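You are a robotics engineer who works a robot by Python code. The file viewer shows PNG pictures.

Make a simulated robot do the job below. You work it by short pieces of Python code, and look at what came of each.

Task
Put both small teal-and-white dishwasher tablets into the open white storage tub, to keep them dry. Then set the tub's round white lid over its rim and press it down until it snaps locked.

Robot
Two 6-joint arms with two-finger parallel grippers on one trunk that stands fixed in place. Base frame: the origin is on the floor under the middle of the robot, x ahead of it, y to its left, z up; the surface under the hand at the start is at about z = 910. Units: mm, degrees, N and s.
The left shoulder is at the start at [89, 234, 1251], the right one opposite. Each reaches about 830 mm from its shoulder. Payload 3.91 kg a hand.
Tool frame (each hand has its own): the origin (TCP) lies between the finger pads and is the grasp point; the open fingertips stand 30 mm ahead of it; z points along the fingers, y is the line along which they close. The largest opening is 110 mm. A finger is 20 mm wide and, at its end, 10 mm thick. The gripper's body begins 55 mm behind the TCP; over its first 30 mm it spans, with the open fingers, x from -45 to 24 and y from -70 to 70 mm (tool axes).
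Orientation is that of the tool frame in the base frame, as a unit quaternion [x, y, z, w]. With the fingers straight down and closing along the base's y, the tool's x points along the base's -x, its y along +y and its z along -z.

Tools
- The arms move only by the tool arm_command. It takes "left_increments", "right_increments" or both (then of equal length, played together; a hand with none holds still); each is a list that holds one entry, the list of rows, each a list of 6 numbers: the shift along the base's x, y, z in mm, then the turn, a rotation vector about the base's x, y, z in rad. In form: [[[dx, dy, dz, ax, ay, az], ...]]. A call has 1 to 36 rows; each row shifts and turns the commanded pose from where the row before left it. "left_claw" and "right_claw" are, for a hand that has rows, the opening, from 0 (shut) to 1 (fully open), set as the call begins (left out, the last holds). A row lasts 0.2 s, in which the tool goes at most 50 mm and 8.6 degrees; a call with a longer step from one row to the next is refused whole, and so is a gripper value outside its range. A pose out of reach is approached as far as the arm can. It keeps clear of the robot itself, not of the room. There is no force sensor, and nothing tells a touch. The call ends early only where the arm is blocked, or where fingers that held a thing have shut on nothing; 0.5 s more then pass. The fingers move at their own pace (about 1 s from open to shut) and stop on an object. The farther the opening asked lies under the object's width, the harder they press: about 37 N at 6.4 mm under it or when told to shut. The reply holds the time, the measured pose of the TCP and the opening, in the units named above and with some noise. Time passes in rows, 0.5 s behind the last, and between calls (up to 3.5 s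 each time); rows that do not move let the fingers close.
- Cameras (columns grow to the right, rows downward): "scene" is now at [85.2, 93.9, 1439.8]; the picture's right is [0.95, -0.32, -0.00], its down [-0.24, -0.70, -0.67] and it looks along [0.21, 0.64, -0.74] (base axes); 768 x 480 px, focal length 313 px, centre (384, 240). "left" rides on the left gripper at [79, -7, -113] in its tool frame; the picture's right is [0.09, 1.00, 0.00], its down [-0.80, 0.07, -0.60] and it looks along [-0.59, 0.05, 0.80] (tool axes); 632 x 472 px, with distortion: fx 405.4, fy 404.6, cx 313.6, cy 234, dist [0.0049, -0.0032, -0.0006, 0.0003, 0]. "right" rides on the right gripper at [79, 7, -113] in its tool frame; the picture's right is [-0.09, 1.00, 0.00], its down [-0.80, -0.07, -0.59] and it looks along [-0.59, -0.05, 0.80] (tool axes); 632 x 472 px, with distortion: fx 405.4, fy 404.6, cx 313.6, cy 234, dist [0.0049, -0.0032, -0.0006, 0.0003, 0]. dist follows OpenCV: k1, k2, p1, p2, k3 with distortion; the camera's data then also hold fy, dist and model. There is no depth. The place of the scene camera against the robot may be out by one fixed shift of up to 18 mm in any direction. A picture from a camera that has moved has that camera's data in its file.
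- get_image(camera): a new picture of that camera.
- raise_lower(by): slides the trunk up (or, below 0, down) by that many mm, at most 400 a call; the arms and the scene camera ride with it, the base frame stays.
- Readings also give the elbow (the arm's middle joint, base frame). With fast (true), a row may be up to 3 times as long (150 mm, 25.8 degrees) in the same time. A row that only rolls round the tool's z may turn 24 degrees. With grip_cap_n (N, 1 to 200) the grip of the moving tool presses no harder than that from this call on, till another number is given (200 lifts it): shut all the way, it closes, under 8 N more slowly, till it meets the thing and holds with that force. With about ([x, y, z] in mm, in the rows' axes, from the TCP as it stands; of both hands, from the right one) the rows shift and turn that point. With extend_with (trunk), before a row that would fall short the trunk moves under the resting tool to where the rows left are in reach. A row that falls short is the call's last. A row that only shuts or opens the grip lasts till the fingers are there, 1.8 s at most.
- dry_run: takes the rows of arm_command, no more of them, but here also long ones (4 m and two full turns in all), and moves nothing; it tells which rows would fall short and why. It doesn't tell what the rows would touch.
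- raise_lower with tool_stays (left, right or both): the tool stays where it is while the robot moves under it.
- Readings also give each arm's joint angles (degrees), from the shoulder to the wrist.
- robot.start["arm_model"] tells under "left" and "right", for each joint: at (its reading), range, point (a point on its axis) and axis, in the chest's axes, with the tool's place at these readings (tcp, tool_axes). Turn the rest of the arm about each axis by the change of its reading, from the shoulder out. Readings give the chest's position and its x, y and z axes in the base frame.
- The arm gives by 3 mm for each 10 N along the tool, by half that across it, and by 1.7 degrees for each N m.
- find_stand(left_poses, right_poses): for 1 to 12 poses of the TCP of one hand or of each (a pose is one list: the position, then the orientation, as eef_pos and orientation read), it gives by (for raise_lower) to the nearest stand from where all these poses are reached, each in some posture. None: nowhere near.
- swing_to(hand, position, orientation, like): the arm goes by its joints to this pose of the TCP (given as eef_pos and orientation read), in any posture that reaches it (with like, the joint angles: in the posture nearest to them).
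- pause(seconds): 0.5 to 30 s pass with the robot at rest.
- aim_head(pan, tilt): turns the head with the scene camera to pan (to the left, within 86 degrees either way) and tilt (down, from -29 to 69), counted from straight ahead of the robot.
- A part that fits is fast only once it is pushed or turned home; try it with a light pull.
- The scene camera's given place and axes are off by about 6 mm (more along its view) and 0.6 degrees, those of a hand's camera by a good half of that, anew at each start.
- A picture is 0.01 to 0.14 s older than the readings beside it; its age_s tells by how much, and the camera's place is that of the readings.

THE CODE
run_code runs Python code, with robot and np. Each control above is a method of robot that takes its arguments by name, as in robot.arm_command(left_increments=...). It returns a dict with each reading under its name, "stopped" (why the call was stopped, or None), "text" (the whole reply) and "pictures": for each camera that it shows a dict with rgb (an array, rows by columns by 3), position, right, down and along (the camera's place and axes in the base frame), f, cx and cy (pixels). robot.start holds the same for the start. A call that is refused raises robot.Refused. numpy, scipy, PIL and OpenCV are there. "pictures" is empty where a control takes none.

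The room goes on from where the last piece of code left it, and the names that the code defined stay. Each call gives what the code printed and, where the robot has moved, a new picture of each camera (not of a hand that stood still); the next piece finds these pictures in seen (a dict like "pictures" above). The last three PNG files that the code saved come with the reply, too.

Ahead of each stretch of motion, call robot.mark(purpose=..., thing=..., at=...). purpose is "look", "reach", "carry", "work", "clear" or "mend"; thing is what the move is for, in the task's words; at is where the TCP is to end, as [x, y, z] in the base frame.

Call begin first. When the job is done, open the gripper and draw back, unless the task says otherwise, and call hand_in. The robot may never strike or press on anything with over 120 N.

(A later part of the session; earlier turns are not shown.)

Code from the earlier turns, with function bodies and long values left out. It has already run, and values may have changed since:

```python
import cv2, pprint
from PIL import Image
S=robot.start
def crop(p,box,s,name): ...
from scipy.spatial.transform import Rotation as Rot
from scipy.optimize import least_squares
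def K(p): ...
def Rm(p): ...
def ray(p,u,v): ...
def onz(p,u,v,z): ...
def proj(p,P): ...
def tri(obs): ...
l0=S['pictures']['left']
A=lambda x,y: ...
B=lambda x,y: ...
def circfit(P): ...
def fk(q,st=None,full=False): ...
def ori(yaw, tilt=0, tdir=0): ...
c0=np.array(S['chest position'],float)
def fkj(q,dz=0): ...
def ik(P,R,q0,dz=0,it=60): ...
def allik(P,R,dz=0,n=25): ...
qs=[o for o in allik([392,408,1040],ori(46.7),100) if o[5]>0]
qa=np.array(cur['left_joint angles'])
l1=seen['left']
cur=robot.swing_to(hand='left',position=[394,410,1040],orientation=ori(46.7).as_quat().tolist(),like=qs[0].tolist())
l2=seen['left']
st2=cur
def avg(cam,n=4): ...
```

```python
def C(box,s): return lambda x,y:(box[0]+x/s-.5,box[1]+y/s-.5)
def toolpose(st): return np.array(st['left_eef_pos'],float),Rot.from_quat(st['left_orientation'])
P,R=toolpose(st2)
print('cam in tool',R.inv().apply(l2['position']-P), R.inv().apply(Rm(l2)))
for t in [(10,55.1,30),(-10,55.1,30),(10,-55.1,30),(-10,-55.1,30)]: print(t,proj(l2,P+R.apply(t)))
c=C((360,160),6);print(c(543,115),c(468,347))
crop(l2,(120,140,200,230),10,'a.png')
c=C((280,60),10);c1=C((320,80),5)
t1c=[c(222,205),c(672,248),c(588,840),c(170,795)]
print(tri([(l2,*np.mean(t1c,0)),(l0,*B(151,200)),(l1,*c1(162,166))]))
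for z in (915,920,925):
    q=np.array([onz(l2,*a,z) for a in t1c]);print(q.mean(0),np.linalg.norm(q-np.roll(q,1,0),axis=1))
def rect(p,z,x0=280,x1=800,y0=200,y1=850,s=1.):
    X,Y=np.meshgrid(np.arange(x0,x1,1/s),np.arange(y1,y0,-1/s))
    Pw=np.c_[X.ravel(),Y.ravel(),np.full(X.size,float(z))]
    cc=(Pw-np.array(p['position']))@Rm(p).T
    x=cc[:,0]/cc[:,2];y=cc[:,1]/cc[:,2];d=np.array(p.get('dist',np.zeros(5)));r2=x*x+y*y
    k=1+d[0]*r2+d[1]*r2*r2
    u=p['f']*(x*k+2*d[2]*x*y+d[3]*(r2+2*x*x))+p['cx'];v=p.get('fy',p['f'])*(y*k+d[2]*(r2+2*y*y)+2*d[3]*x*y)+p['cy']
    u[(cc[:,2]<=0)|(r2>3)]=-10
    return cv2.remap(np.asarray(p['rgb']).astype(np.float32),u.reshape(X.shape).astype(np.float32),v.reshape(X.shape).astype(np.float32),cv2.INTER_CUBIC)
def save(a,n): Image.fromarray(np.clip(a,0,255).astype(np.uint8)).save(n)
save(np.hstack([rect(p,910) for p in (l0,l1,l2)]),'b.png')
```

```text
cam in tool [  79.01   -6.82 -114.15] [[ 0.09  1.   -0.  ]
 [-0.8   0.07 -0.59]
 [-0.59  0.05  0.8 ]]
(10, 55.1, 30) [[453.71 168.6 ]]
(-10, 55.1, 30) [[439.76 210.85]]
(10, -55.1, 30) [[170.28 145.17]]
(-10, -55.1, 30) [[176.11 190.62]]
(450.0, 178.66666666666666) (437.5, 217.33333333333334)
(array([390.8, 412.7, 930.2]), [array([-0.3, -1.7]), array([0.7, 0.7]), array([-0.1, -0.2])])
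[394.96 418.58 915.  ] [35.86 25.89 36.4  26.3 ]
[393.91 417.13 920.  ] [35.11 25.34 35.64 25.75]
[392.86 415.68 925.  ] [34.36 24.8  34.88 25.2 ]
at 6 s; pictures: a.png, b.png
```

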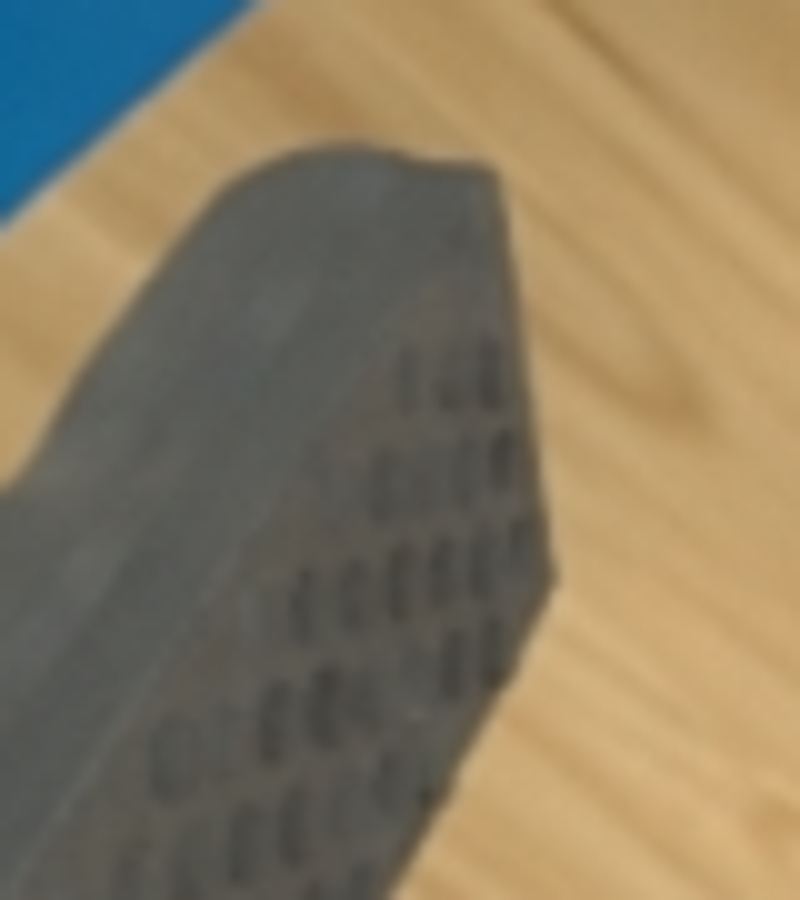

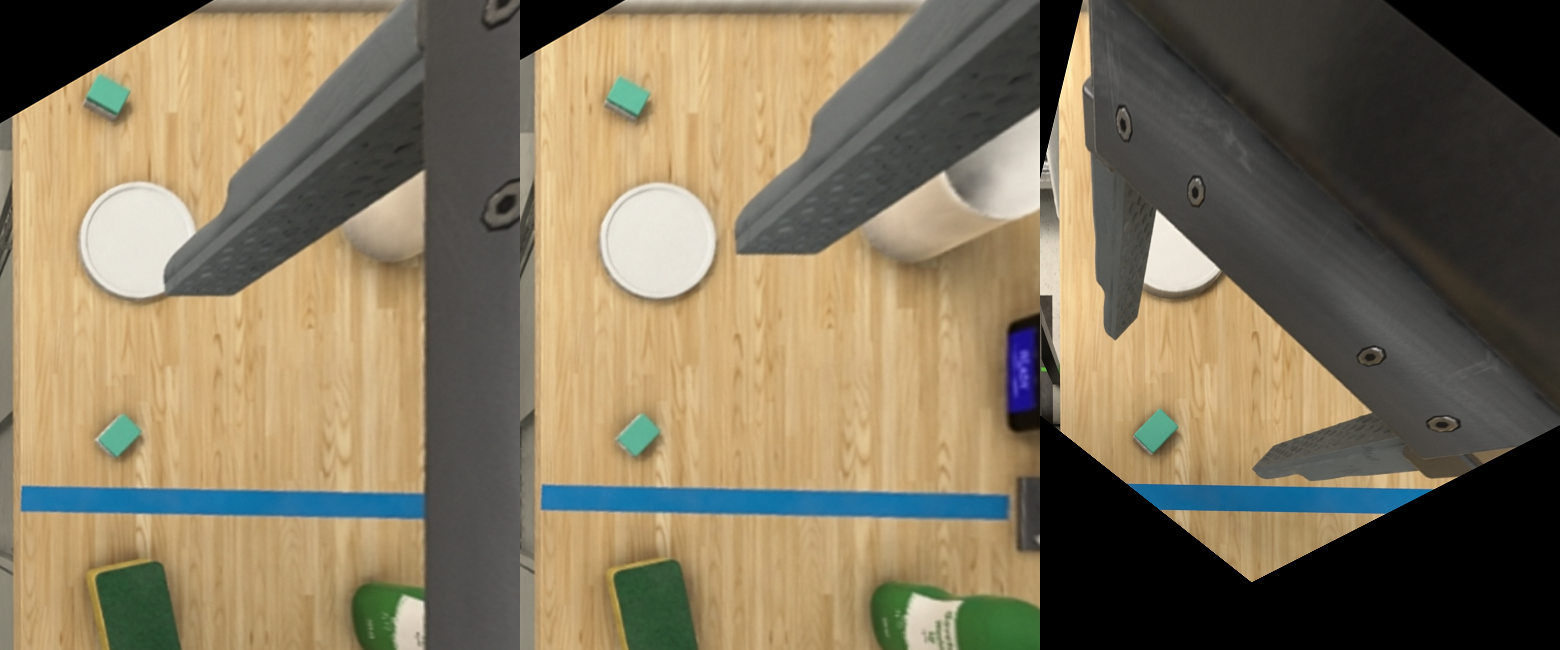

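```python
def woodmask(p):
    im=np.clip(np.asarray(p['rgb']),0,255).astype(np.uint8);h=cv2.cvtColor(im,cv2.COLOR_RGB2HSV)
    m=((h[...,0]>10)&(h[...,0]<25)&(h[...,1]>62)&(h[...,2]>125))|((h[...,0]>95)&(h[...,0]<110)&(h[...,1]>180)&(h[...,2]>110))
    m=cv2.morphologyEx(m.astype(np.uint8),cv2.MORPH_CLOSE,np.ones((5,5),np.uint8))
    m=cv2.erode(m,np.ones((3,3),np.uint8))
    q=dict(p);q['rgb']=np.dstack([m*255.]*3);return q
cal=np.zeros(6);ZC=910.
def corr(p,c=None):
    c=cal if c is None else c
    M=Rm(p);q=dict(p);q['position']=np.array(p['position'])+M.T@c[:3]
    M2=Rot.from_rotvec(np.radians(c[3:6])).as_matrix()@M
    q['right'],q['down'],q['along']=M2;return q
def hp(a):
    g=a.mean(2);return cv2.GaussianBlur(g,(0,0),1.0)-cv2.GaussianBlur(g,(0,0),6)
X0,X1,Y0,Y1=298,800,250,815
def match(pa,pb,w=22,sr=9,step=22,ca=None,cb=None):
    qa,qb=corr(pa,ca),corr(pb,cb)
    a,b=[hp(rect(q,ZC,X0,X1,Y0,Y1)) for q in (qa,qb)]
    ma,mb=[rect(woodmask(q),ZC,X0,X1,Y0,Y1)[...,0]>200 for q in (qa,qb)]
    out=[]
    for y in range(w+sr,a.shape[0]-w-sr,step):
        for x in range(w+sr,a.shape[1]-w-sr,step):
            if not(ma[y-w:y+w+1,x-w:x+w+1].all() and mb[y-w-3:y+w+4,x-w-3:x+w+4].all()):continue
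            r=cv2.matchTemplate(b[y-w-sr:y+w+sr+1,x-w-sr:x+w+sr+1],a[y-w:y+w+1,x-w:x+w+1],cv2.TM_CCOEFF_NORMED)
            j,i=np.unravel_index(r.argmax(),r.shape)
            if r.max()<.7 or min(i,j)<1 or max(i,j)>2*sr-1:continue
            cx_=2*r[j,i]-r[j,i-1]-r[j,i+1];cy_=2*r[j,i]-r[j-1,i]-r[j+1,i]
            if cy_<.008:continue
            dx=i-sr+.5*(r[j,i+1]-r[j,i-1])/cx_;dy=j-sr+.5*(r[j+1,i]-r[j-1,i])/cy_
            out.append(np.r_[proj(qa,[X0+x,Y1-y,ZC])[0],proj(qb,[X0+x+dx,Y1-y-dy,ZC])[0]])
    return np.array(out).reshape(-1,4)
def onzN(p,uv,z):
    x=cv2.undistortPoints(np.ascontiguousarray(uv,float).reshape(-1,1,2),K(p),np.array(p.get('dist',np.zeros(5)),float))[:,0]
    r=np.c_[x,np.ones(len(x))]@Rm(p);o=np.array(p['position']);return o+r*((z-o[2])/r[:,2])[:,None]
views=[(l0,S),(l2,st2)]
print([toolpose(s)[1].inv().apply(p['position']-toolpose(s)[0]) for p,s in views])
pairs=[(a,b,match(a,b)) for a,b in [(l0,l1),(l0,l2),(l1,l2)]]
print([len(m[2]) for m in pairs])
Mt=toolpose(st2)[1].inv().apply(Rm(l2))
ptool=dict(l2);ptool.update(position=np.array([79,-7,-113.5]),right=Mt[0],down=Mt[1],along=Mt[2])
tips=np.array([(450,178.7),(437.5,217.3),(169.3,156),(175,198)])
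def bundle(usetips=True):
    def f(x):
        c=x[:6];res=[c[:3]/2.5,c[3:]/.3,[(x[7]-9.3)/1,(x[8]-30)/.7]]
        for a,b,m in pairs:
            if len(m)<3:continue
            d=(onzN(corr(a,c),m[:,:2],x[6])-onzN(corr(b,c),m[:,2:],x[6]))[:,:2]
            res.append(d.ravel()/(.35*max(1,np.sqrt(len(m)/6))))
        if usetips: res.append((proj(corr(ptool,c),[(x[7],55.1,x[8]),(-x[7],55.1,x[8]),(x[7],-55.1,x[8]),(-x[7],-55.1,x[8])])-tips).ravel()/.8)
        return np.concatenate(res)
    r=least_squares(f,np.r_[cal,ZC,9.3,30],loss='soft_l1')
    print(r.x,'sd',np.sqrt(np.diag(np.linalg.inv(r.jac.T@r.jac))))
    for a,b,m in pairs:
        if len(m)>2:
            d=(onzN(corr(a,r.x[:6]),m[:,:2],r.x[6])-onzN(corr(b,r.x[:6]),m[:,2:],r.x[6]))[:,:2];print(len(m),np.median(d,0),d.std(0))
    return r.x
bundle(False);x=bundle();cal=x[:6];ZC=x[6]
print(tri([(corr(l2),*np.mean(t1c,0)),(corr(l0),*B(151,200)),(corr(l1),*c1(162,166))]))
print(onzN(corr(l2),np.array(t1c),ZC+13),onzN(corr(l2),np.array([c(228,148),c(652,185)]),ZC))
```

```text
[array([  78.72,   -6.96, -114.64]), array([  79.01,   -6.82, -114.15])]
[161, 32, 32]
[  1.26  -4.56  -2.06   0.     0.04   0.33 907.75   9.3   30.  ] sd [1.14 3.04 3.48 0.09 0.23 0.32 4.42 1.   0.7 ]
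161 [ 0.2  -0.05] [0.49 0.52]
32 [ 0.04 -0.23] [0.15 0.52]
32 [ 0.02 -0.04] [0.17 0.52]
[  0.94  -2.88  -1.98  -0.07  -0.06   0.29 908.86   9.43  30.02] sd [0.3  0.52 0.77 0.04 0.07 0.15 1.03 0.27 0.69]
161 [ 0.28 -0.21] [0.45 0.52]
32 [ 0.08 -0.39] [0.17 0.54]
32 [ 0.01 -0.  ] [0.19 0.53]
(array([390.7, 414.4, 917.8]), [array([-0.1, -0.4]), array([0.3, 0.2]), array([-0.2, -0.1])])
[[387.48 392.81 921.86]
 [369.19 410.03 921.86]
 [393.51 435.62 921.86]
 [411.73 417.75 921.86]] [[387.74 393.1  908.86]
 [369.56 409.91 908.86]]
at 6 s; pictures: none, as the robot has not moved
```

```python
from scipy.spatial.transform import Slerp
cmdP=np.array([394,410,1040.]);cmdR=ori(46.7)
def plan(way,v=35,w=7,minrows=2,smooth=25):
    # flowing path through waypoints [(P,R),...], corners rounded, eased at both ends
    Ps=[cmdP]+[np.array(p,float) for p,_ in way];Rs=[cmdR]+[r for _,r in way]
    L=[max(np.linalg.norm(Ps[i+1]-Ps[i])/v,np.degrees((Rs[i+1]*Rs[i].inv()).magnitude())/w,1e-3) for i in range(len(way))]
    T=np.r_[0,np.cumsum(L)];n=max(minrows,int(np.ceil(T[-1]))+2 if T[-1]>1 else 0)
    wt=np.minimum(1,np.minimum(np.arange(n)+1,n-np.arange(n))/3.);s=np.r_[0,np.cumsum(wt)]/wt.sum()*T[-1];s[-1]=T[-1]
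    Ps=np.array(Ps);sl=Slerp(T,Rot.concatenate(Rs));out=[]
    for t in s:
        h=min(smooth/v,t,T[-1]-t);tt=np.clip(np.linspace(t-h,t+h,9),0,T[-1])
        out.append((np.array([np.interp(tt,T,Ps[:,k]).mean() for k in range(3)]),sl(tt).mean()))
    rows=[np.r_[out[i+1][0]-out[i][0],(out[i+1][1]*out[i][1].inv()).as_rotvec()].tolist() for i in range(n)]
    return rows,out
def show(st):
    P,R=toolpose(st)
    print('t',st['time_s'],'P',P,'dP',P-cmdP,'dR',np.degrees((R*cmdR.inv()).as_rotvec()),'gap',st['left_finger_gap'],'q',st['left_joint angles'],'chest',st['chest position'],'stopped',st['stopped'])
def check(way,**k):
    rows,out=plan(way,**k);q=np.array(cur['left_joint angles']);dz=cur['chest position'][2]-c0[2]
    for P,R in out:
        q,e=ik(P-[4,3,-3],R,q,dz);print(P.round(),q.round(),round(e,1))
    print(robot.dry_run(left_increments=[rows])['text'])
def go(way,gap=None,cap=None,**k):
    global cmdP,cmdR,cur
    rows,out=plan(way,**k);kw={}
    if gap is not None: kw['left_claw']=gap/110
    if cap is not None: kw['grip_cap_n']=cap
    cur=robot.arm_command(left_increments=[rows],**kw)
    cmdP,cmdR=out[-1]
    show(cur)
    if cur['stopped']:
        print(cur['text']);cmdP,cmdR=toolpose(cur);raise RuntimeError('stopped')
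    return cur
def grip(gap,cap=None):
    global cur
    kw={} if cap is None else dict(grip_cap_n=cap)
    cur=robot.arm_command(left_increments=[[[0]*6]],left_claw=gap/110,**kw);show(cur);return cur
go([([390.3,413.5,985],ori(46.3)),([390.3,413.5,943],ori(46.3))],gap=48,cap=18,v=22)
print(cur['text'],cur['pictures'].keys())
```

```text
t 7.7 P [389.  414.7 943.8] dP [-1.3  1.2  0.8] dR [0.   0.   0.11] gap 70.0 q [0.8, 39.2, 0.0, 108.1, -139.5, 104.5, -121.6] chest [5.4, 4.1, 1349.1] stopped None
time_s: 7.7
left_eef_pos: [389.0, 414.7, 943.8]
left_orientation: [-0.394, 0.919, 0.0, 0.0]
left_finger_gap: 70.0
left_joint angles: [0.8, 39.2, 0.0, 108.1, -139.5, 104.5, -121.6]
left_elbow: [101.9, 457.7, 1078.3]
right_eef_pos: [591.6, 119.6, 1410.8]
right_orientation: [0.001, 1.0, 0.0, -0.002]
right_finger_gap: 110.0
right_joint angles: [118.4, -11.2, 0.0, 7.4, 27.6, -114.5, 37.1]
right_elbow: [363.7, -41.6, 1503.2]
left joints allow a turn about the tool's z of: [50.0, -290.0]
trunk travel left (down, up): [-843.0, 97.0]
chest position: [5.4, 4.1, 1349.1]
chest axes: [[1.0, 0.0, -0.0037], [0.0, 1.0, -0.0028], [0.0037, 0.0028, 1.0]]
head pan, tilt: [71.4, 47.7] dict_keys([])
at 8 s; pictures: scene, left
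```

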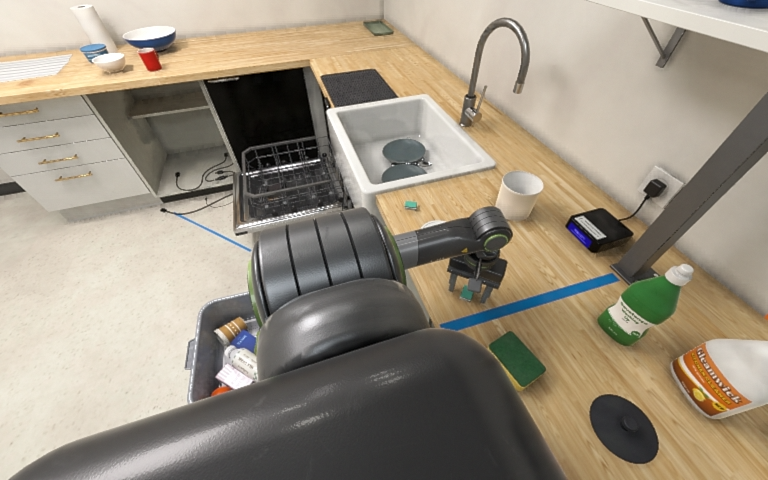

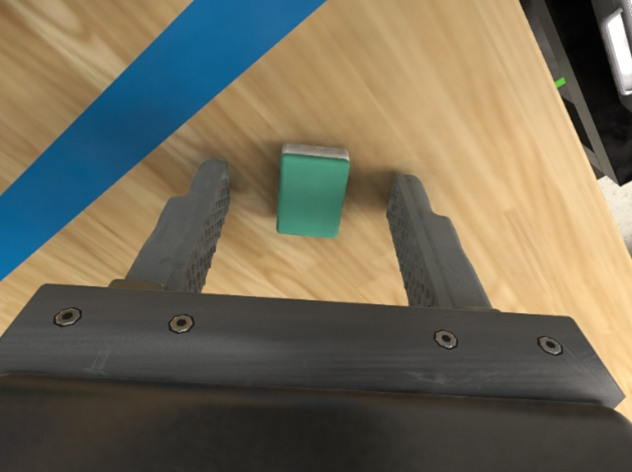

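```python
l3=seen['left'];sc3=seen['scene']
grip(0,18)
sc3=avg('scene')
crop(sc3,(485,160,555,230),14,'a.png')
crop(l1,(405,225,505,320),10,'b.png')
```

```text
t 9.8 P [389.5 414.8 944. ] dP [-0.8  1.3  1. ] dR [-0.09  0.21  0.11] gap 25.3 q [1.0, 39.3, 0.0, 107.8, -139.1, 104.8, -121.7] chest [5.7, 3.8, 1349.1] stopped None
at 10 s; pictures: scene, left, a.png, b.png
```

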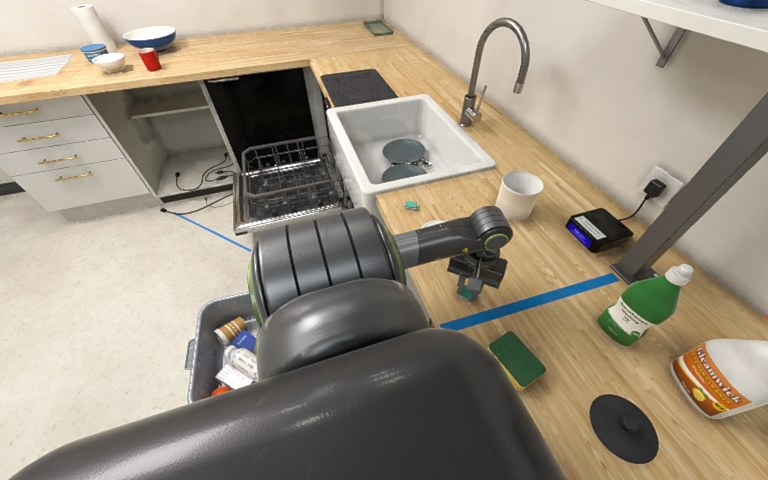

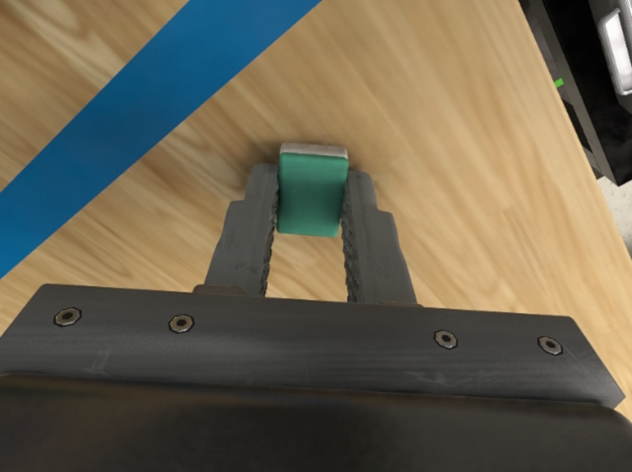

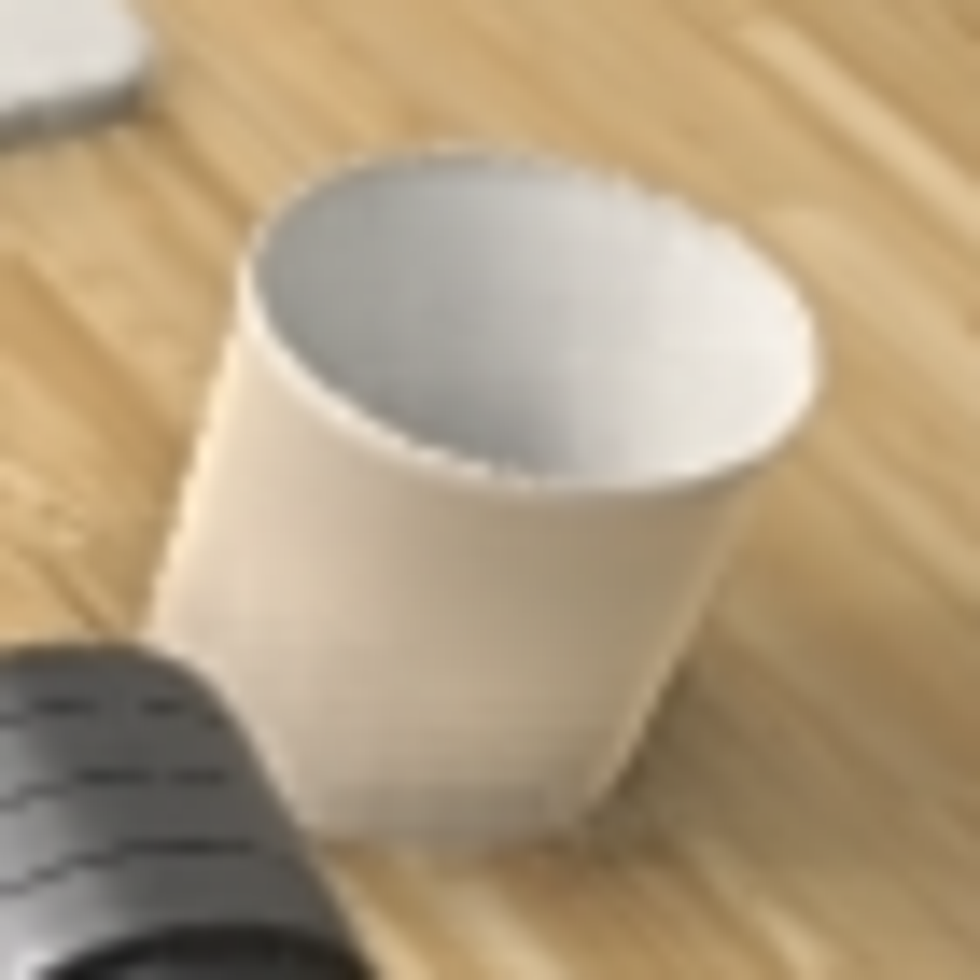

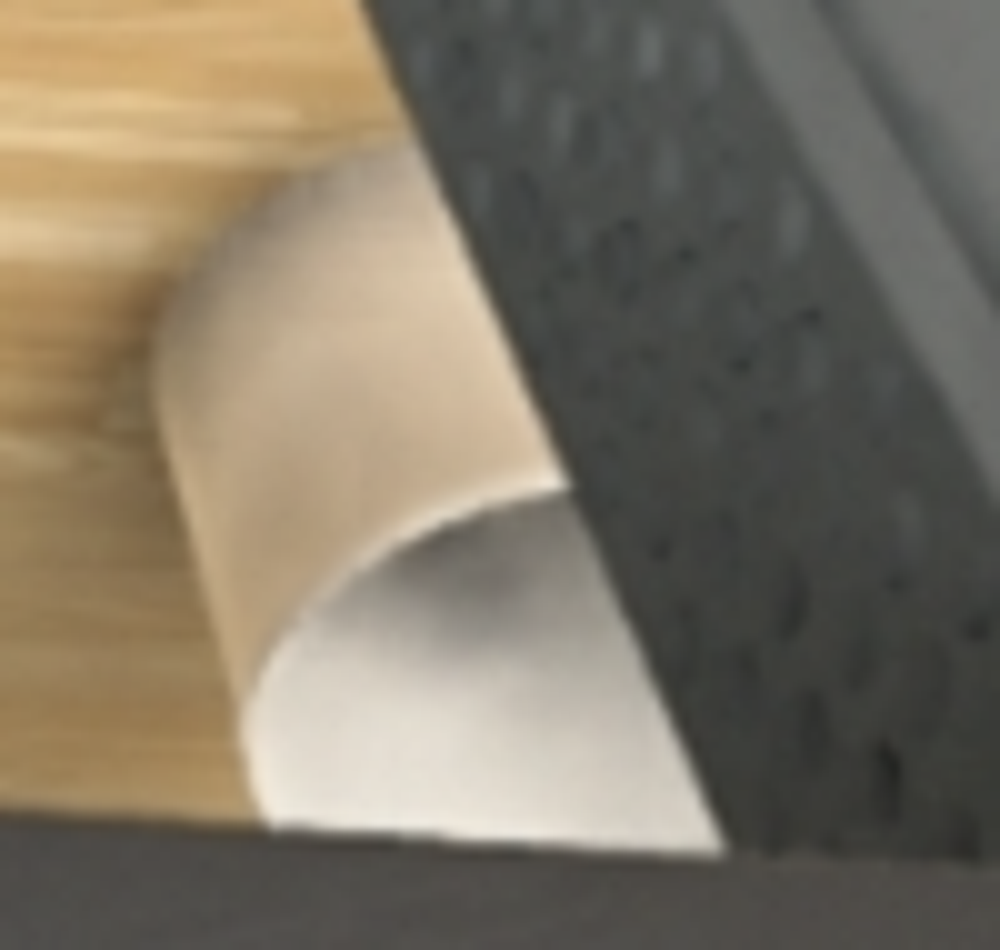

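```python
c=C((485,160),14)
rim_s=np.array([c(*a) for a in [(238,290),(280,205),(370,155),(470,146),(600,170),(720,220),(800,295),(822,360),(790,435),(700,484),(560,496),(420,465),(300,390)]])
bot_s=np.array([c(*a) for a in [(330,835),(450,858),(560,835),(615,780)]])
c=C((405,225),10)
rim_l=np.array([c(*a) for a in [(555,472),(450,500),(350,560),(275,640),(243,730),(258,810)]])
bot_l=np.array([c(*a) for a in [(405,145),(320,172),(230,235),(170,310),(155,370)]])
print(circfit(onzN(corr(l1),bot_l,ZC)),circfit(onzN(sc3,bot_s,ZC)))
for z in (1000,1005,1010,1015,1020): print(z,circfit(onzN(sc3,rim_s,z)),circfit(onzN(corr(l1),rim_l,z)))
check([([390,414,1000],ori(46.3)),([480,485,1085],ori(46,8,38)),([610,590,1095],ori(46,20,38)),([660,627,1030],ori(46,22,38)),([668,632,995],ori(46,24,38))])
```

```text
(array([666.08, 643.74,  53.15]), np.float64(0.37501306688863423)) (array([668.49, 627.36,  46.08]), np.float64(0.1230638580841088))
1000 (array([676.72, 640.87,  56.37]), np.float64(2.24709770689919)) (array([670.79, 646.08,  57.27]), np.float64(0.4412220351683729))
1005 (array([671.26, 635.81,  55.85]), np.float64(2.2263181829343566)) (array([666.07, 643.12,  56.72]), np.float64(0.4369514704341668))
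1010 (array([665.8 , 630.75,  55.33]), np.float64(2.2055386587870984)) (array([661.34, 640.17,  56.16]), np.float64(0.4326809057946903))
1015 (array([660.34, 625.7 ,  54.81]), np.float64(2.184759134998366)) (array([656.62, 637.22,  55.61]), np.float64(0.42841034100379716))
1020 (array([654.88, 620.64,  54.28]), np.float64(2.163979611026619)) (array([651.9 , 634.26,  55.05]), np.float64(0.4241397762833188))
[390. 414. 943.] [   1.   39.    0.  108. -139.  104. -122.] 0.0
[390. 414. 954.] [   1.   40.    0.  109. -138.  106. -121.] 0.0
[390. 414. 976.] [   2.   43.    0.  112. -134.  107. -118.] 0.0
[ 398.  420. 1004.] [   4.   47.    0.  113. -130.  109. -115.] 0.0
[ 416.  435. 1025.] [   7.   50.    0.  111. -128.  109. -116.] 0.0
[ 437.  451. 1044.] [  11.   52.    0.  108. -127.  109. -117.] 0.0
[ 458.  467. 1064.] [  14.   54.    0.  105. -127.  109. -119.] 0.0
[ 479.  485. 1080.] [  18.   55.    0.  101. -128.  108. -122.] 0.0
[ 504.  504. 1087.] [  22.   54.    0.   95. -131.  107. -127.] 0.0
[ 529.  525. 1089.] [  25.   53.    0.   89. -135.  104. -132.] 0.0
[ 555.  545. 1091.] [  29.   52.    0.   82. -139.  101. -136.] 0.0
[ 580.  566. 1093.] [  33.   51.    0.   74. -142.   97. -141.] 0.0
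[ 605.  586. 1091.] [  37.   49.    0.   66. -146.   92. -145.] 0.0
[ 625.  601. 1075.] [  40.   48.    0.   56. -149.   86. -150.] 0.0
[ 644.  615. 1051.] [  45.   45.    0.   44. -151.   78. -154.] 0.0
[ 659.  626. 1025.] [  50.   43.    0.   29. -154.   68. -159.] 0.0
[ 666.  630. 1006.] [  55.   42.    0.   16. -155.   59. -163.] 0.0
[668. 632. 995.] [  61.   41.    0.    2. -155.   50. -167.] 2.3
left hand would fall short: row 17 (row 17: the arm is stretched; short by 12.0 mm and 1.0 degrees; the last pose is in reach with the trunk moved by -50.0 mm; with extend_with the robot looks for a place from which the rows are in reach)
at 10 s; pictures: scene
```

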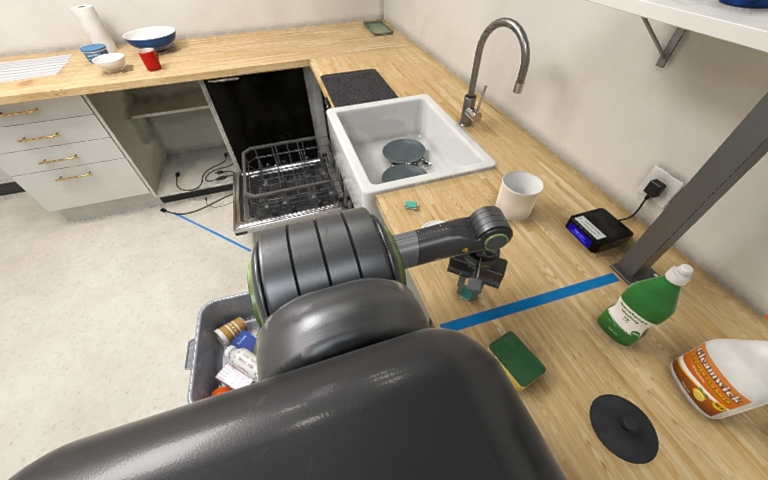

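```python
way=[([390,414,990],ori(46.3)),([490,495,1075],ori(50,8,38)),([655,632,1080],ori(52,20,38))]
rows,out=plan(way)
d=robot.dry_run(left_increments=[rows]);print(d['text'])
if 'fall short' not in d['text']:
    robot.mark(purpose="carry",thing="first dishwasher tablet",at=[655,632,980])
    go(way)
```

```text
every row is in reach
t 13.1 P [ 656.6  633.4 1079.6] dP [ 1.6  1.4 -0.4] dR [-0.23  0.28 -0.28] gap 25.3 q [53.4, 46.6, 0.0, 32.6, -152.7, 77.2, -154.0] chest [7.8, 4.4, 1348.7] stopped None
at 13 s; pictures: scene, left
```

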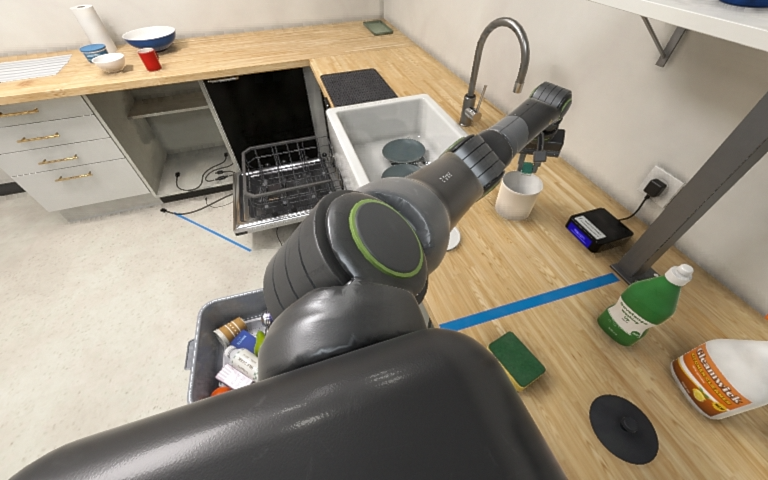

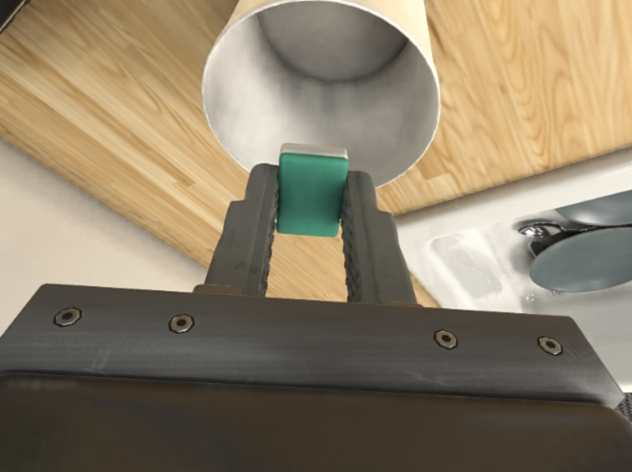

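```python
l4=avg('left');st4=cur
crop(l4,(190,0,450,210),5,'a.png')
pairs+=[(a,b,match(a,b,w=16,step=14)) for a,b in [(l2,l3)]]
x=bundle();cal=x[:6];ZC=x[6]
```

```text
[  0.82  -3.    -2.02  -0.05  -0.11   0.38 907.84   9.44  30.03] sd [0.31 0.54 0.78 0.04 0.07 0.15 1.01 0.29 0.69]
161 [ 0.37 -0.14] [0.48 0.55]
32 [ 0.11 -0.22] [0.1  0.47]
32 [-0.04  0.01] [0.23 0.5 ]
4 [-0.45  0.5 ] [0.88 0.26]
at 13 s; pictures: a.png
```

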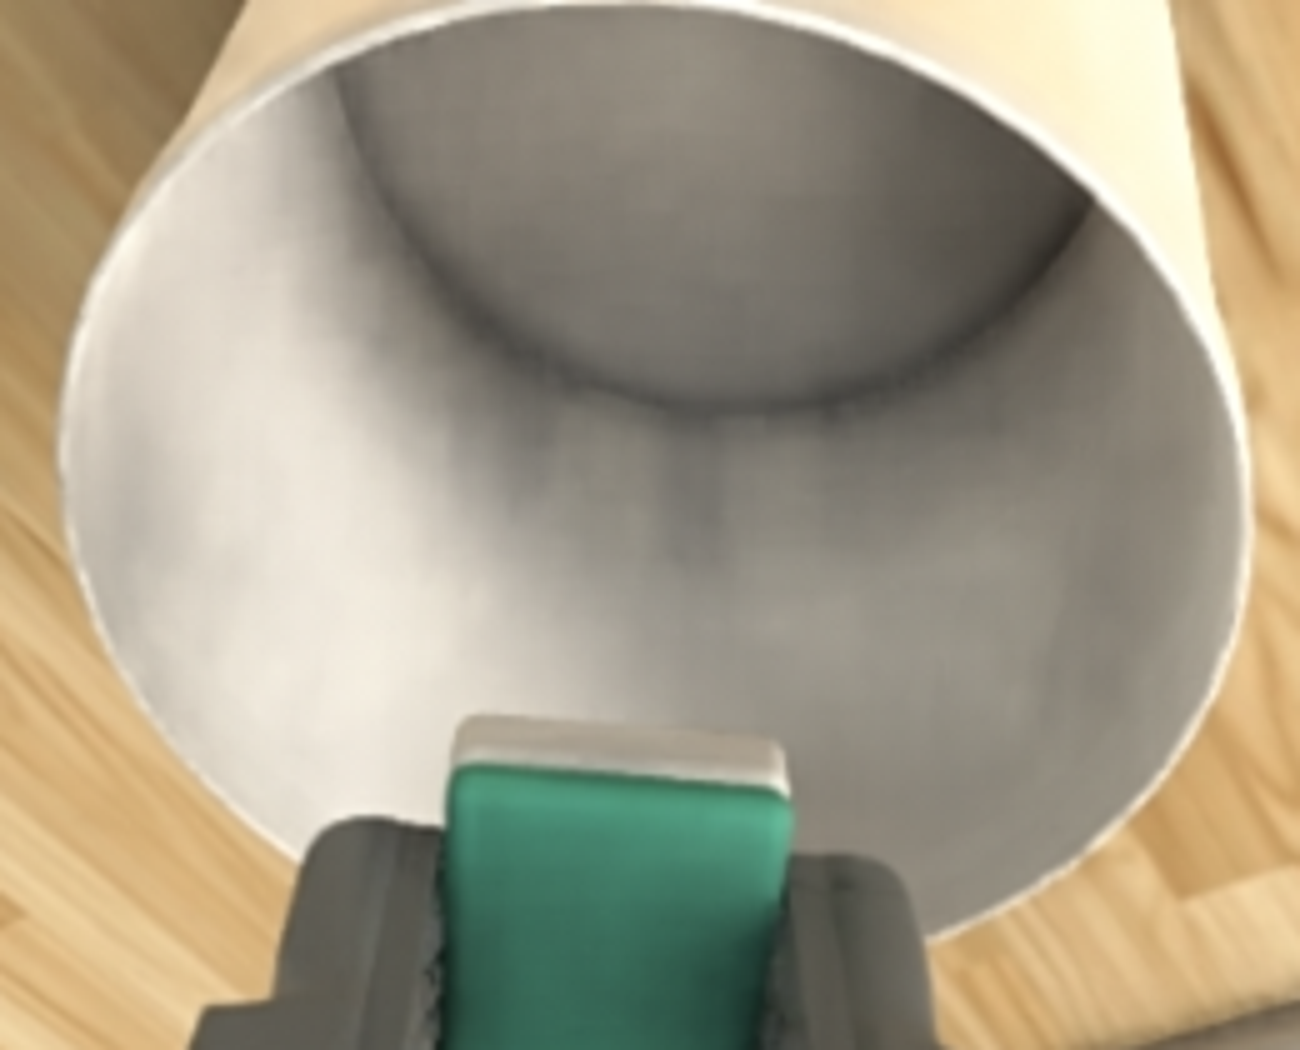

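```python
c=C((190,0),5)
rim4=np.array([c(*a) for a in [(295,862),(185,765),(100,640),(58,460),(85,300),(200,140),(330,55),(470,8),(800,22),(950,80),(1100,185),(1200,320),(1252,510),(1228,680),(1130,820),(1020,898),(935,940)]])
flo4=np.array([c(*a) for a in [(340,85),(375,190),(450,298),(580,385),(730,408),(870,390),(990,325),(1080,220)]])
for z in (1000,1004,1008,1012): print(z,circfit(onzN(corr(l4),rim4,z)))
for z in (909,912): print('floor',z,circfit(onzN(corr(l4),flo4,z)))
P,R=toolpose(cur)
for t in [(24,70,-55),(24,-70,-55),(24,30,-55),(24,-30,-55),(18,13,35),(-18,13,35),(10,30,-35),(10,-30,-35)]: print(t,P+R.apply(t))
```

```text
1000 (array([670.72, 645.46,  57.47]), np.float64(0.7072652513344764))
1004 (array([668.55, 642.94,  56.03]), np.float64(0.6895624828924767))
1008 (array([666.37, 640.42,  54.59]), np.float64(0.6718597144723333))
1012 (array([664.19, 637.91,  53.15]), np.float64(0.6541569460204499))
floor 909 (array([665.84, 638.96,  48.83]), np.float64(0.9611353322102687))
floor 912 (array([664.86, 637.83,  48.24]), np.float64(0.9496389083139007))
(24, 70, -55) [ 574.01  648.04 1117.87]
(24, -70, -55) [ 682.35  560.12 1129.28]
(24, 30, -55) [ 604.96  622.92 1121.13]
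(24, -30, -55) [ 651.4   585.24 1126.02]
(18, 13, 35) [ 645.5   635.25 1039.71]
(-18, 13, 35) [ 666.19  662.27 1051.45]
(10, 30, -35) [ 618.33  637.54 1106.86]
(10, -30, -35) [ 664.76  599.86 1111.75]
at 13 s; pictures: none, as the robot has not moved
```

```python
cur=robot.raise_lower(by=-102);cmdP=cmdP+[0,0,-102];show(cur)
```

```text
t 14.8 P [656.  633.  979.3] dP [1.  1.  1.3] dR [-0.14  0.3  -0.1 ] gap 25.3 q [53.2, 46.7, 0.0, 33.1, -152.6, 77.6, -153.8] chest [5.7, 4.0, 1245.6] stopped None
at 15 s; pictures: scene, right, left
```

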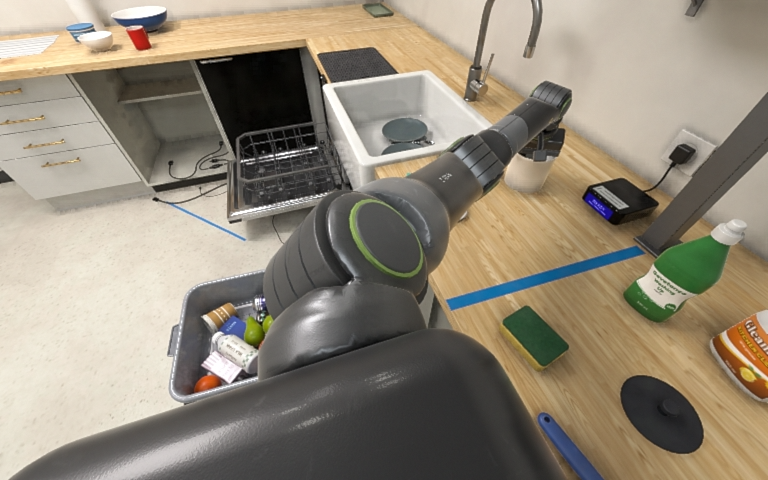

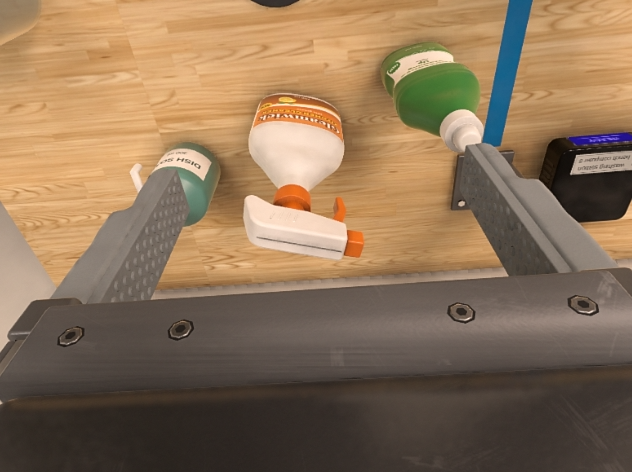

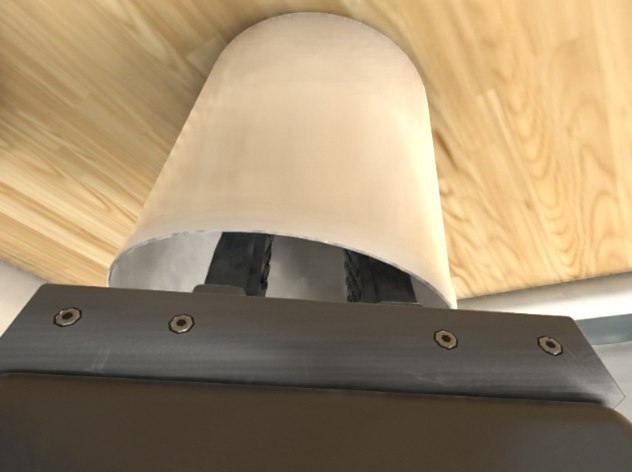

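```python
l5=avg('left');st5=cur
q=onzN(corr(l0),np.array([B(*a) for a in [(1180,192),(1225,233),(1130,312),(1084,272)]]),ZC+13);print(q,q.mean(0))
T2=q.mean(0)
robot.mark(purpose="clear",thing="first dishwasher tablet",at=[655,632,1065])
grip(34,200)
way=[([655,632,1075],ori(52,20,38)),([520,690,1075],ori(57,8,38)),([T2[0],T2[1],1020],ori(61))]
rows,out=plan(way,smooth=18);print([o[0].round() for o in out])
d=robot.dry_run(left_increments=[rows]);print(d['text'])
if 'fall short' not in d['text'] and cur['left_finger_gap']>30:
    robot.mark(purpose="reach",thing="second dishwasher tablet",at=[T2[0],T2[1],943])
    go(way,smooth=18)
```

```text
[[354.94 744.   920.84]
 [367.13 766.24 920.84]
 [397.58 750.1  920.84]
 [384.88 727.27 920.84]] [376.13 746.9  920.84]
t 16.2 P [654.8 632.2 978.6] dP [-0.2  0.2  0.6] dR [-0.16  0.43 -0.35] gap 34.7 q [52.6, 46.8, 0.0, 34.2, -152.3, 78.1, -153.5] chest [6.1, 4.1, 1245.6] stopped None
[array([655., 632., 978.]), array([655., 632., 989.]), array([ 655.,  632., 1012.]), array([ 655.,  632., 1046.]), array([ 648.,  635., 1072.]), array([ 619.,  647., 1075.]), array([ 588.,  661., 1075.]), array([ 557.,  674., 1075.]), array([ 525.,  688., 1074.]), array([ 495.,  700., 1066.]), array([ 466.,  712., 1054.]), array([ 436.,  723., 1043.]), array([ 406.,  735., 1031.]), array([ 386.,  743., 1024.]), array([ 376.,  747., 1020.])]
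every row is in reach
t 20.3 P [ 375.3  748.7 1018. ] dP [-0.83  1.8  -2.  ] dR [-0.    0.    0.02] gap 34.7 q [11.8, 80.5, 0.0, 55.8, -104.1, 94.0, -149.9] chest [4.6, 4.5, 1245.2] stopped None
at 20 s; pictures: scene, left
```

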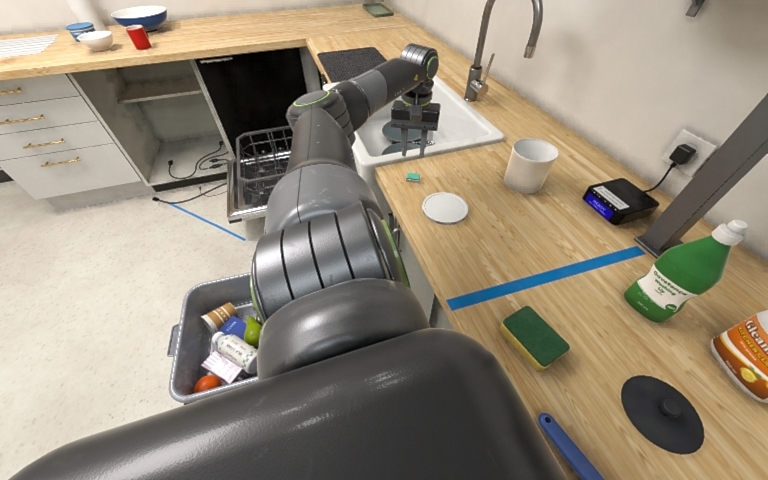

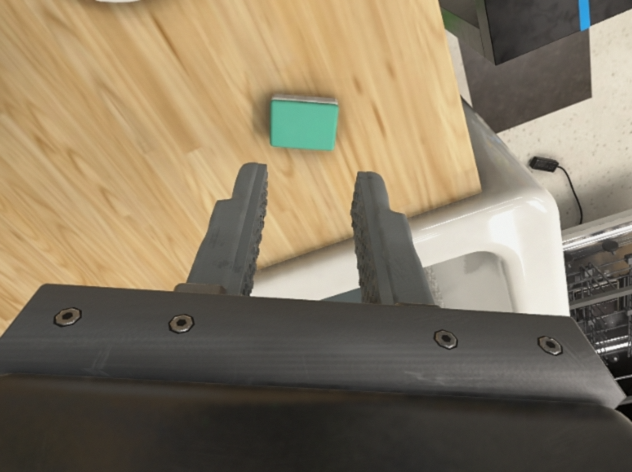

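```python
l6=avg('left');st6=cur;sc6=avg('scene')
def tablet(p):
    im=np.clip(p['rgb'],0,255).astype(np.uint8);h=cv2.cvtColor(im,cv2.COLOR_RGB2HSV)
    m=((h[...,0]>65)&(h[...,0]<90)&(h[...,1]>70)&(h[...,2]>130)).astype(np.uint8)
    cs,_=cv2.findContours(m,cv2.RETR_EXTERNAL,cv2.CHAIN_APPROX_NONE);c=max(cs,key=cv2.contourArea)[:,0]
    return cv2.minAreaRect(onzN(corr(p),c,ZC+13)[:,:2].astype(np.float32))
r=tablet(l6);print(r)
T2=np.array(r[0])
assert np.linalg.norm(T2-[376,747])<9
off=np.array([.8,-1.5])
go([([*(T2+off),985],ori(61.5)),([*(T2+off),944.5],ori(61.5))],gap=56,v=18)
l7=avg('left',2);save(l7['rgb'],'a.png')
grip(0,18)
```

```text
((379.95703125, 746.8694458007812), (25.79056739807129, 34.815834045410156), 62.088409423828125)
t 22.0 P [379.  745.8 944.4] dP [-1.76  0.43 -0.1 ] dR [-0.18  0.3  -0.06] gap 56.3 q [13.1, 72.4, 0.0, 51.0, -111.3, 89.3, -152.2] chest [4.8, 4.5, 1245.2] stopped None
t 23.8 P [378.8 745.5 944.6] dP [-1.96  0.13  0.1 ] dR [ 0.1   0.06 -0.16] gap 35.6 q [12.6, 72.6, 0.0, 51.6, -111.0, 88.9, -151.9] chest [4.6, 4.4, 1245.2] stopped None
at 24 s; pictures: scene, left, a.png
```

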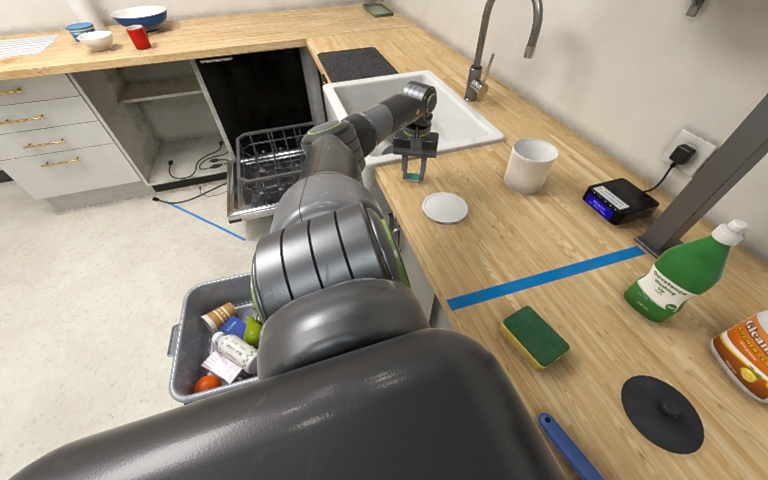

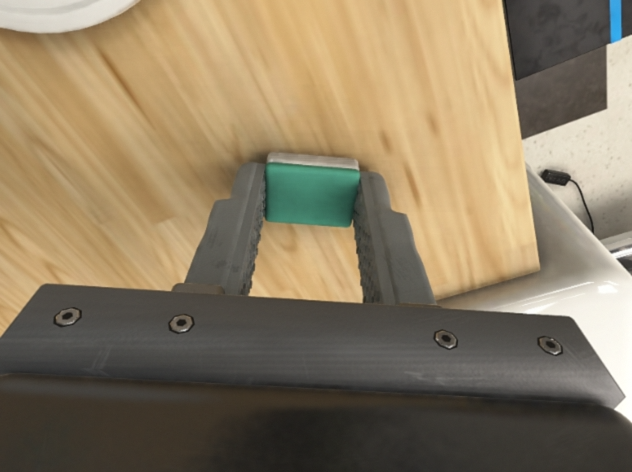

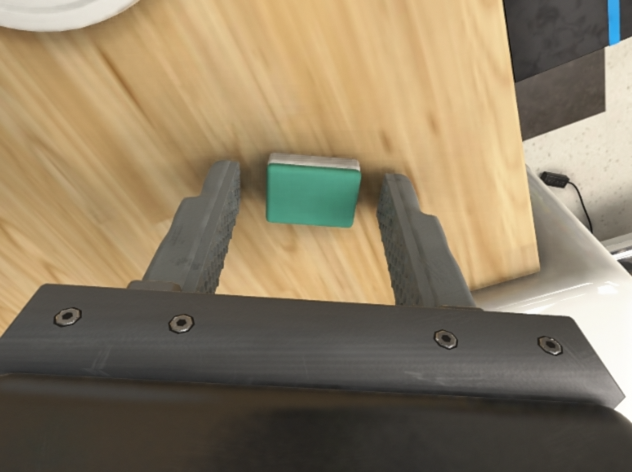

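```python
way=[([381,745,1000],ori(61.5)),([520,690,1075],ori(55,9,38)),([661,636,1072],ori(49,21,38))]
rows,out=plan(way)
d=robot.dry_run(left_increments=[rows+[[0,0,-93,0,0,0]]]);print(d['text'])
if 'fall short' not in d['text']:
    robot.mark(purpose="carry",thing="second dishwasher tablet",at=[661,636,979])
    go(way)
crop(l7,(0,0,170,60),7,'a.png')
```

```text
every row is in reach
t 26.5 P [ 453.1  718.  1037.2] dP [-207.9   82.   -34.8] dR [-11.71  11.97   8.89] gap 0.0 q [27.4, 72.7, 0.0, 55.7, -118.6, 98.9, -148.6] chest [5.1, 4.3, 1245.2] stopped stopped in row 6 (left hand): the held thing left the tool; the commanded pose is now the measured one
time_s: 26.5
left_eef_pos: [453.1, 718.0, 1037.2]
left_orientation: [-0.485, 0.874, 0.007, 0.037]
left_finger_gap: 0.0
left_joint angles: [27.4, 72.7, 0.0, 55.7, -118.6, 98.9, -148.6]
left_elbow: [191.3, 556.8, 1171.7]
right_eef_pos: [590.7, 119.4, 1309.0]
right_orientation: [0.001, 1.0, 0.0, -0.001]
right_finger_gap: 110.0
right_joint angles: [118.2, -11.1, 0.0, 8.0, 27.6, -114.8, 37.2]
right_elbow: [364.7, -42.6, 1395.0]
left joints allow a turn about the tool's z of: [20.0, -320.0]
trunk travel left (down, up): [-741.0, 199.0]
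chest position: [5.1, 4.3, 1245.2]
chest axes: [[1.0, 0.0, -0.0042], [0.0, 1.0, -0.0036], [0.0042, 0.0036, 1.0]]
head pan, tilt: [71.4, 47.7]
stopped in row 6 (left hand): the held thing left the tool; the commanded pose is now the measured one
Traceback (most recent call last):
  File "code21", line 7, in <module>
    go(way)
    ~~^^^^^
  File "code12", line 33, in go
    print(cur['text']);cmdP,cmdR=toolpose(cur);raise RuntimeError('stopped')
                                               ^^^^^^^^^^^^^^^^^^^^^^^^^^^^^
RuntimeError: stopped
at 27 s; pictures: scene, left
```

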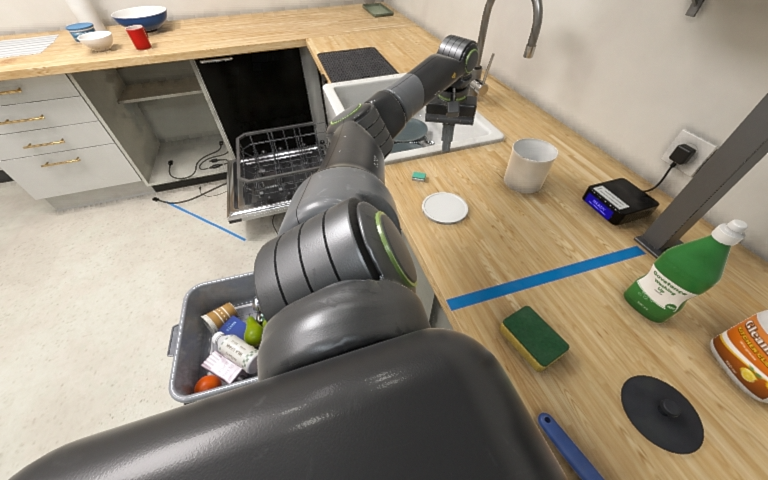

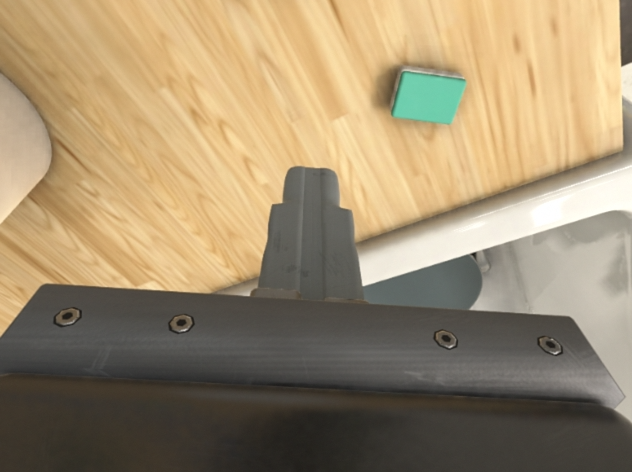

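```python
l8=avg('left');st8=cur
new=[(l6,l7),(l6,l8),(l7,l8),(l1,l6),(l1,l8),(l5,l8),(l4,l5)]
pairs+=[(a,b,match(a,b,w=16,step=12,sr=7)) for a,b in new]
x=bundle();cal=x[:6];ZC=x[6]
for p in (l6,l7,l8): print(tablet(p))
crop(l7,(200,135,420,245),6,'a.png')
crop(l8,(260,50,480,230),6,'b.png')
crop(l7,(0,0,170,60),7,'c.png')
```

```text
[  1.93  -2.45  -5.13  -0.07   0.2   -0.03 910.01   9.58  29.87] sd [0.44 0.43 0.45 0.04 0.03 0.02 0.53 0.23 0.63]
161 [ 0.45 -0.11] [0.49 0.57]
32 [ 0.36 -0.4 ] [0.08 0.45]
32 [ 0.1  -0.18] [0.29 0.5 ]
4 [-0.53  0.41] [0.76 0.17]
6 [-0.54 -0.14] [0.31 1.2 ]
47 [-0.39 -0.37] [0.05 0.45]
6 [0.28 0.23] [0.05 0.67]
69 [-0.02  0.05] [0.11 0.51]
43 [-0.35  0.03] [0.13 0.45]
39 [-0.06 -0.06] [0.22 0.42]
26 [-1.48  0.67] [0.03 0.25]
((379.1462097167969, 745.8587036132812), (25.86724090576172, 34.92307662963867), 61.57014465332031)
((379.1445617675781, 746.4564819335938), (25.76112937927246, 34.758209228515625), 61.75713348388672)
((397.2774658203125, 744.0740356445312), (25.708036422729492, 34.84563446044922), 56.030235290527344)
at 27 s; pictures: a.png, b.png, c.png
```

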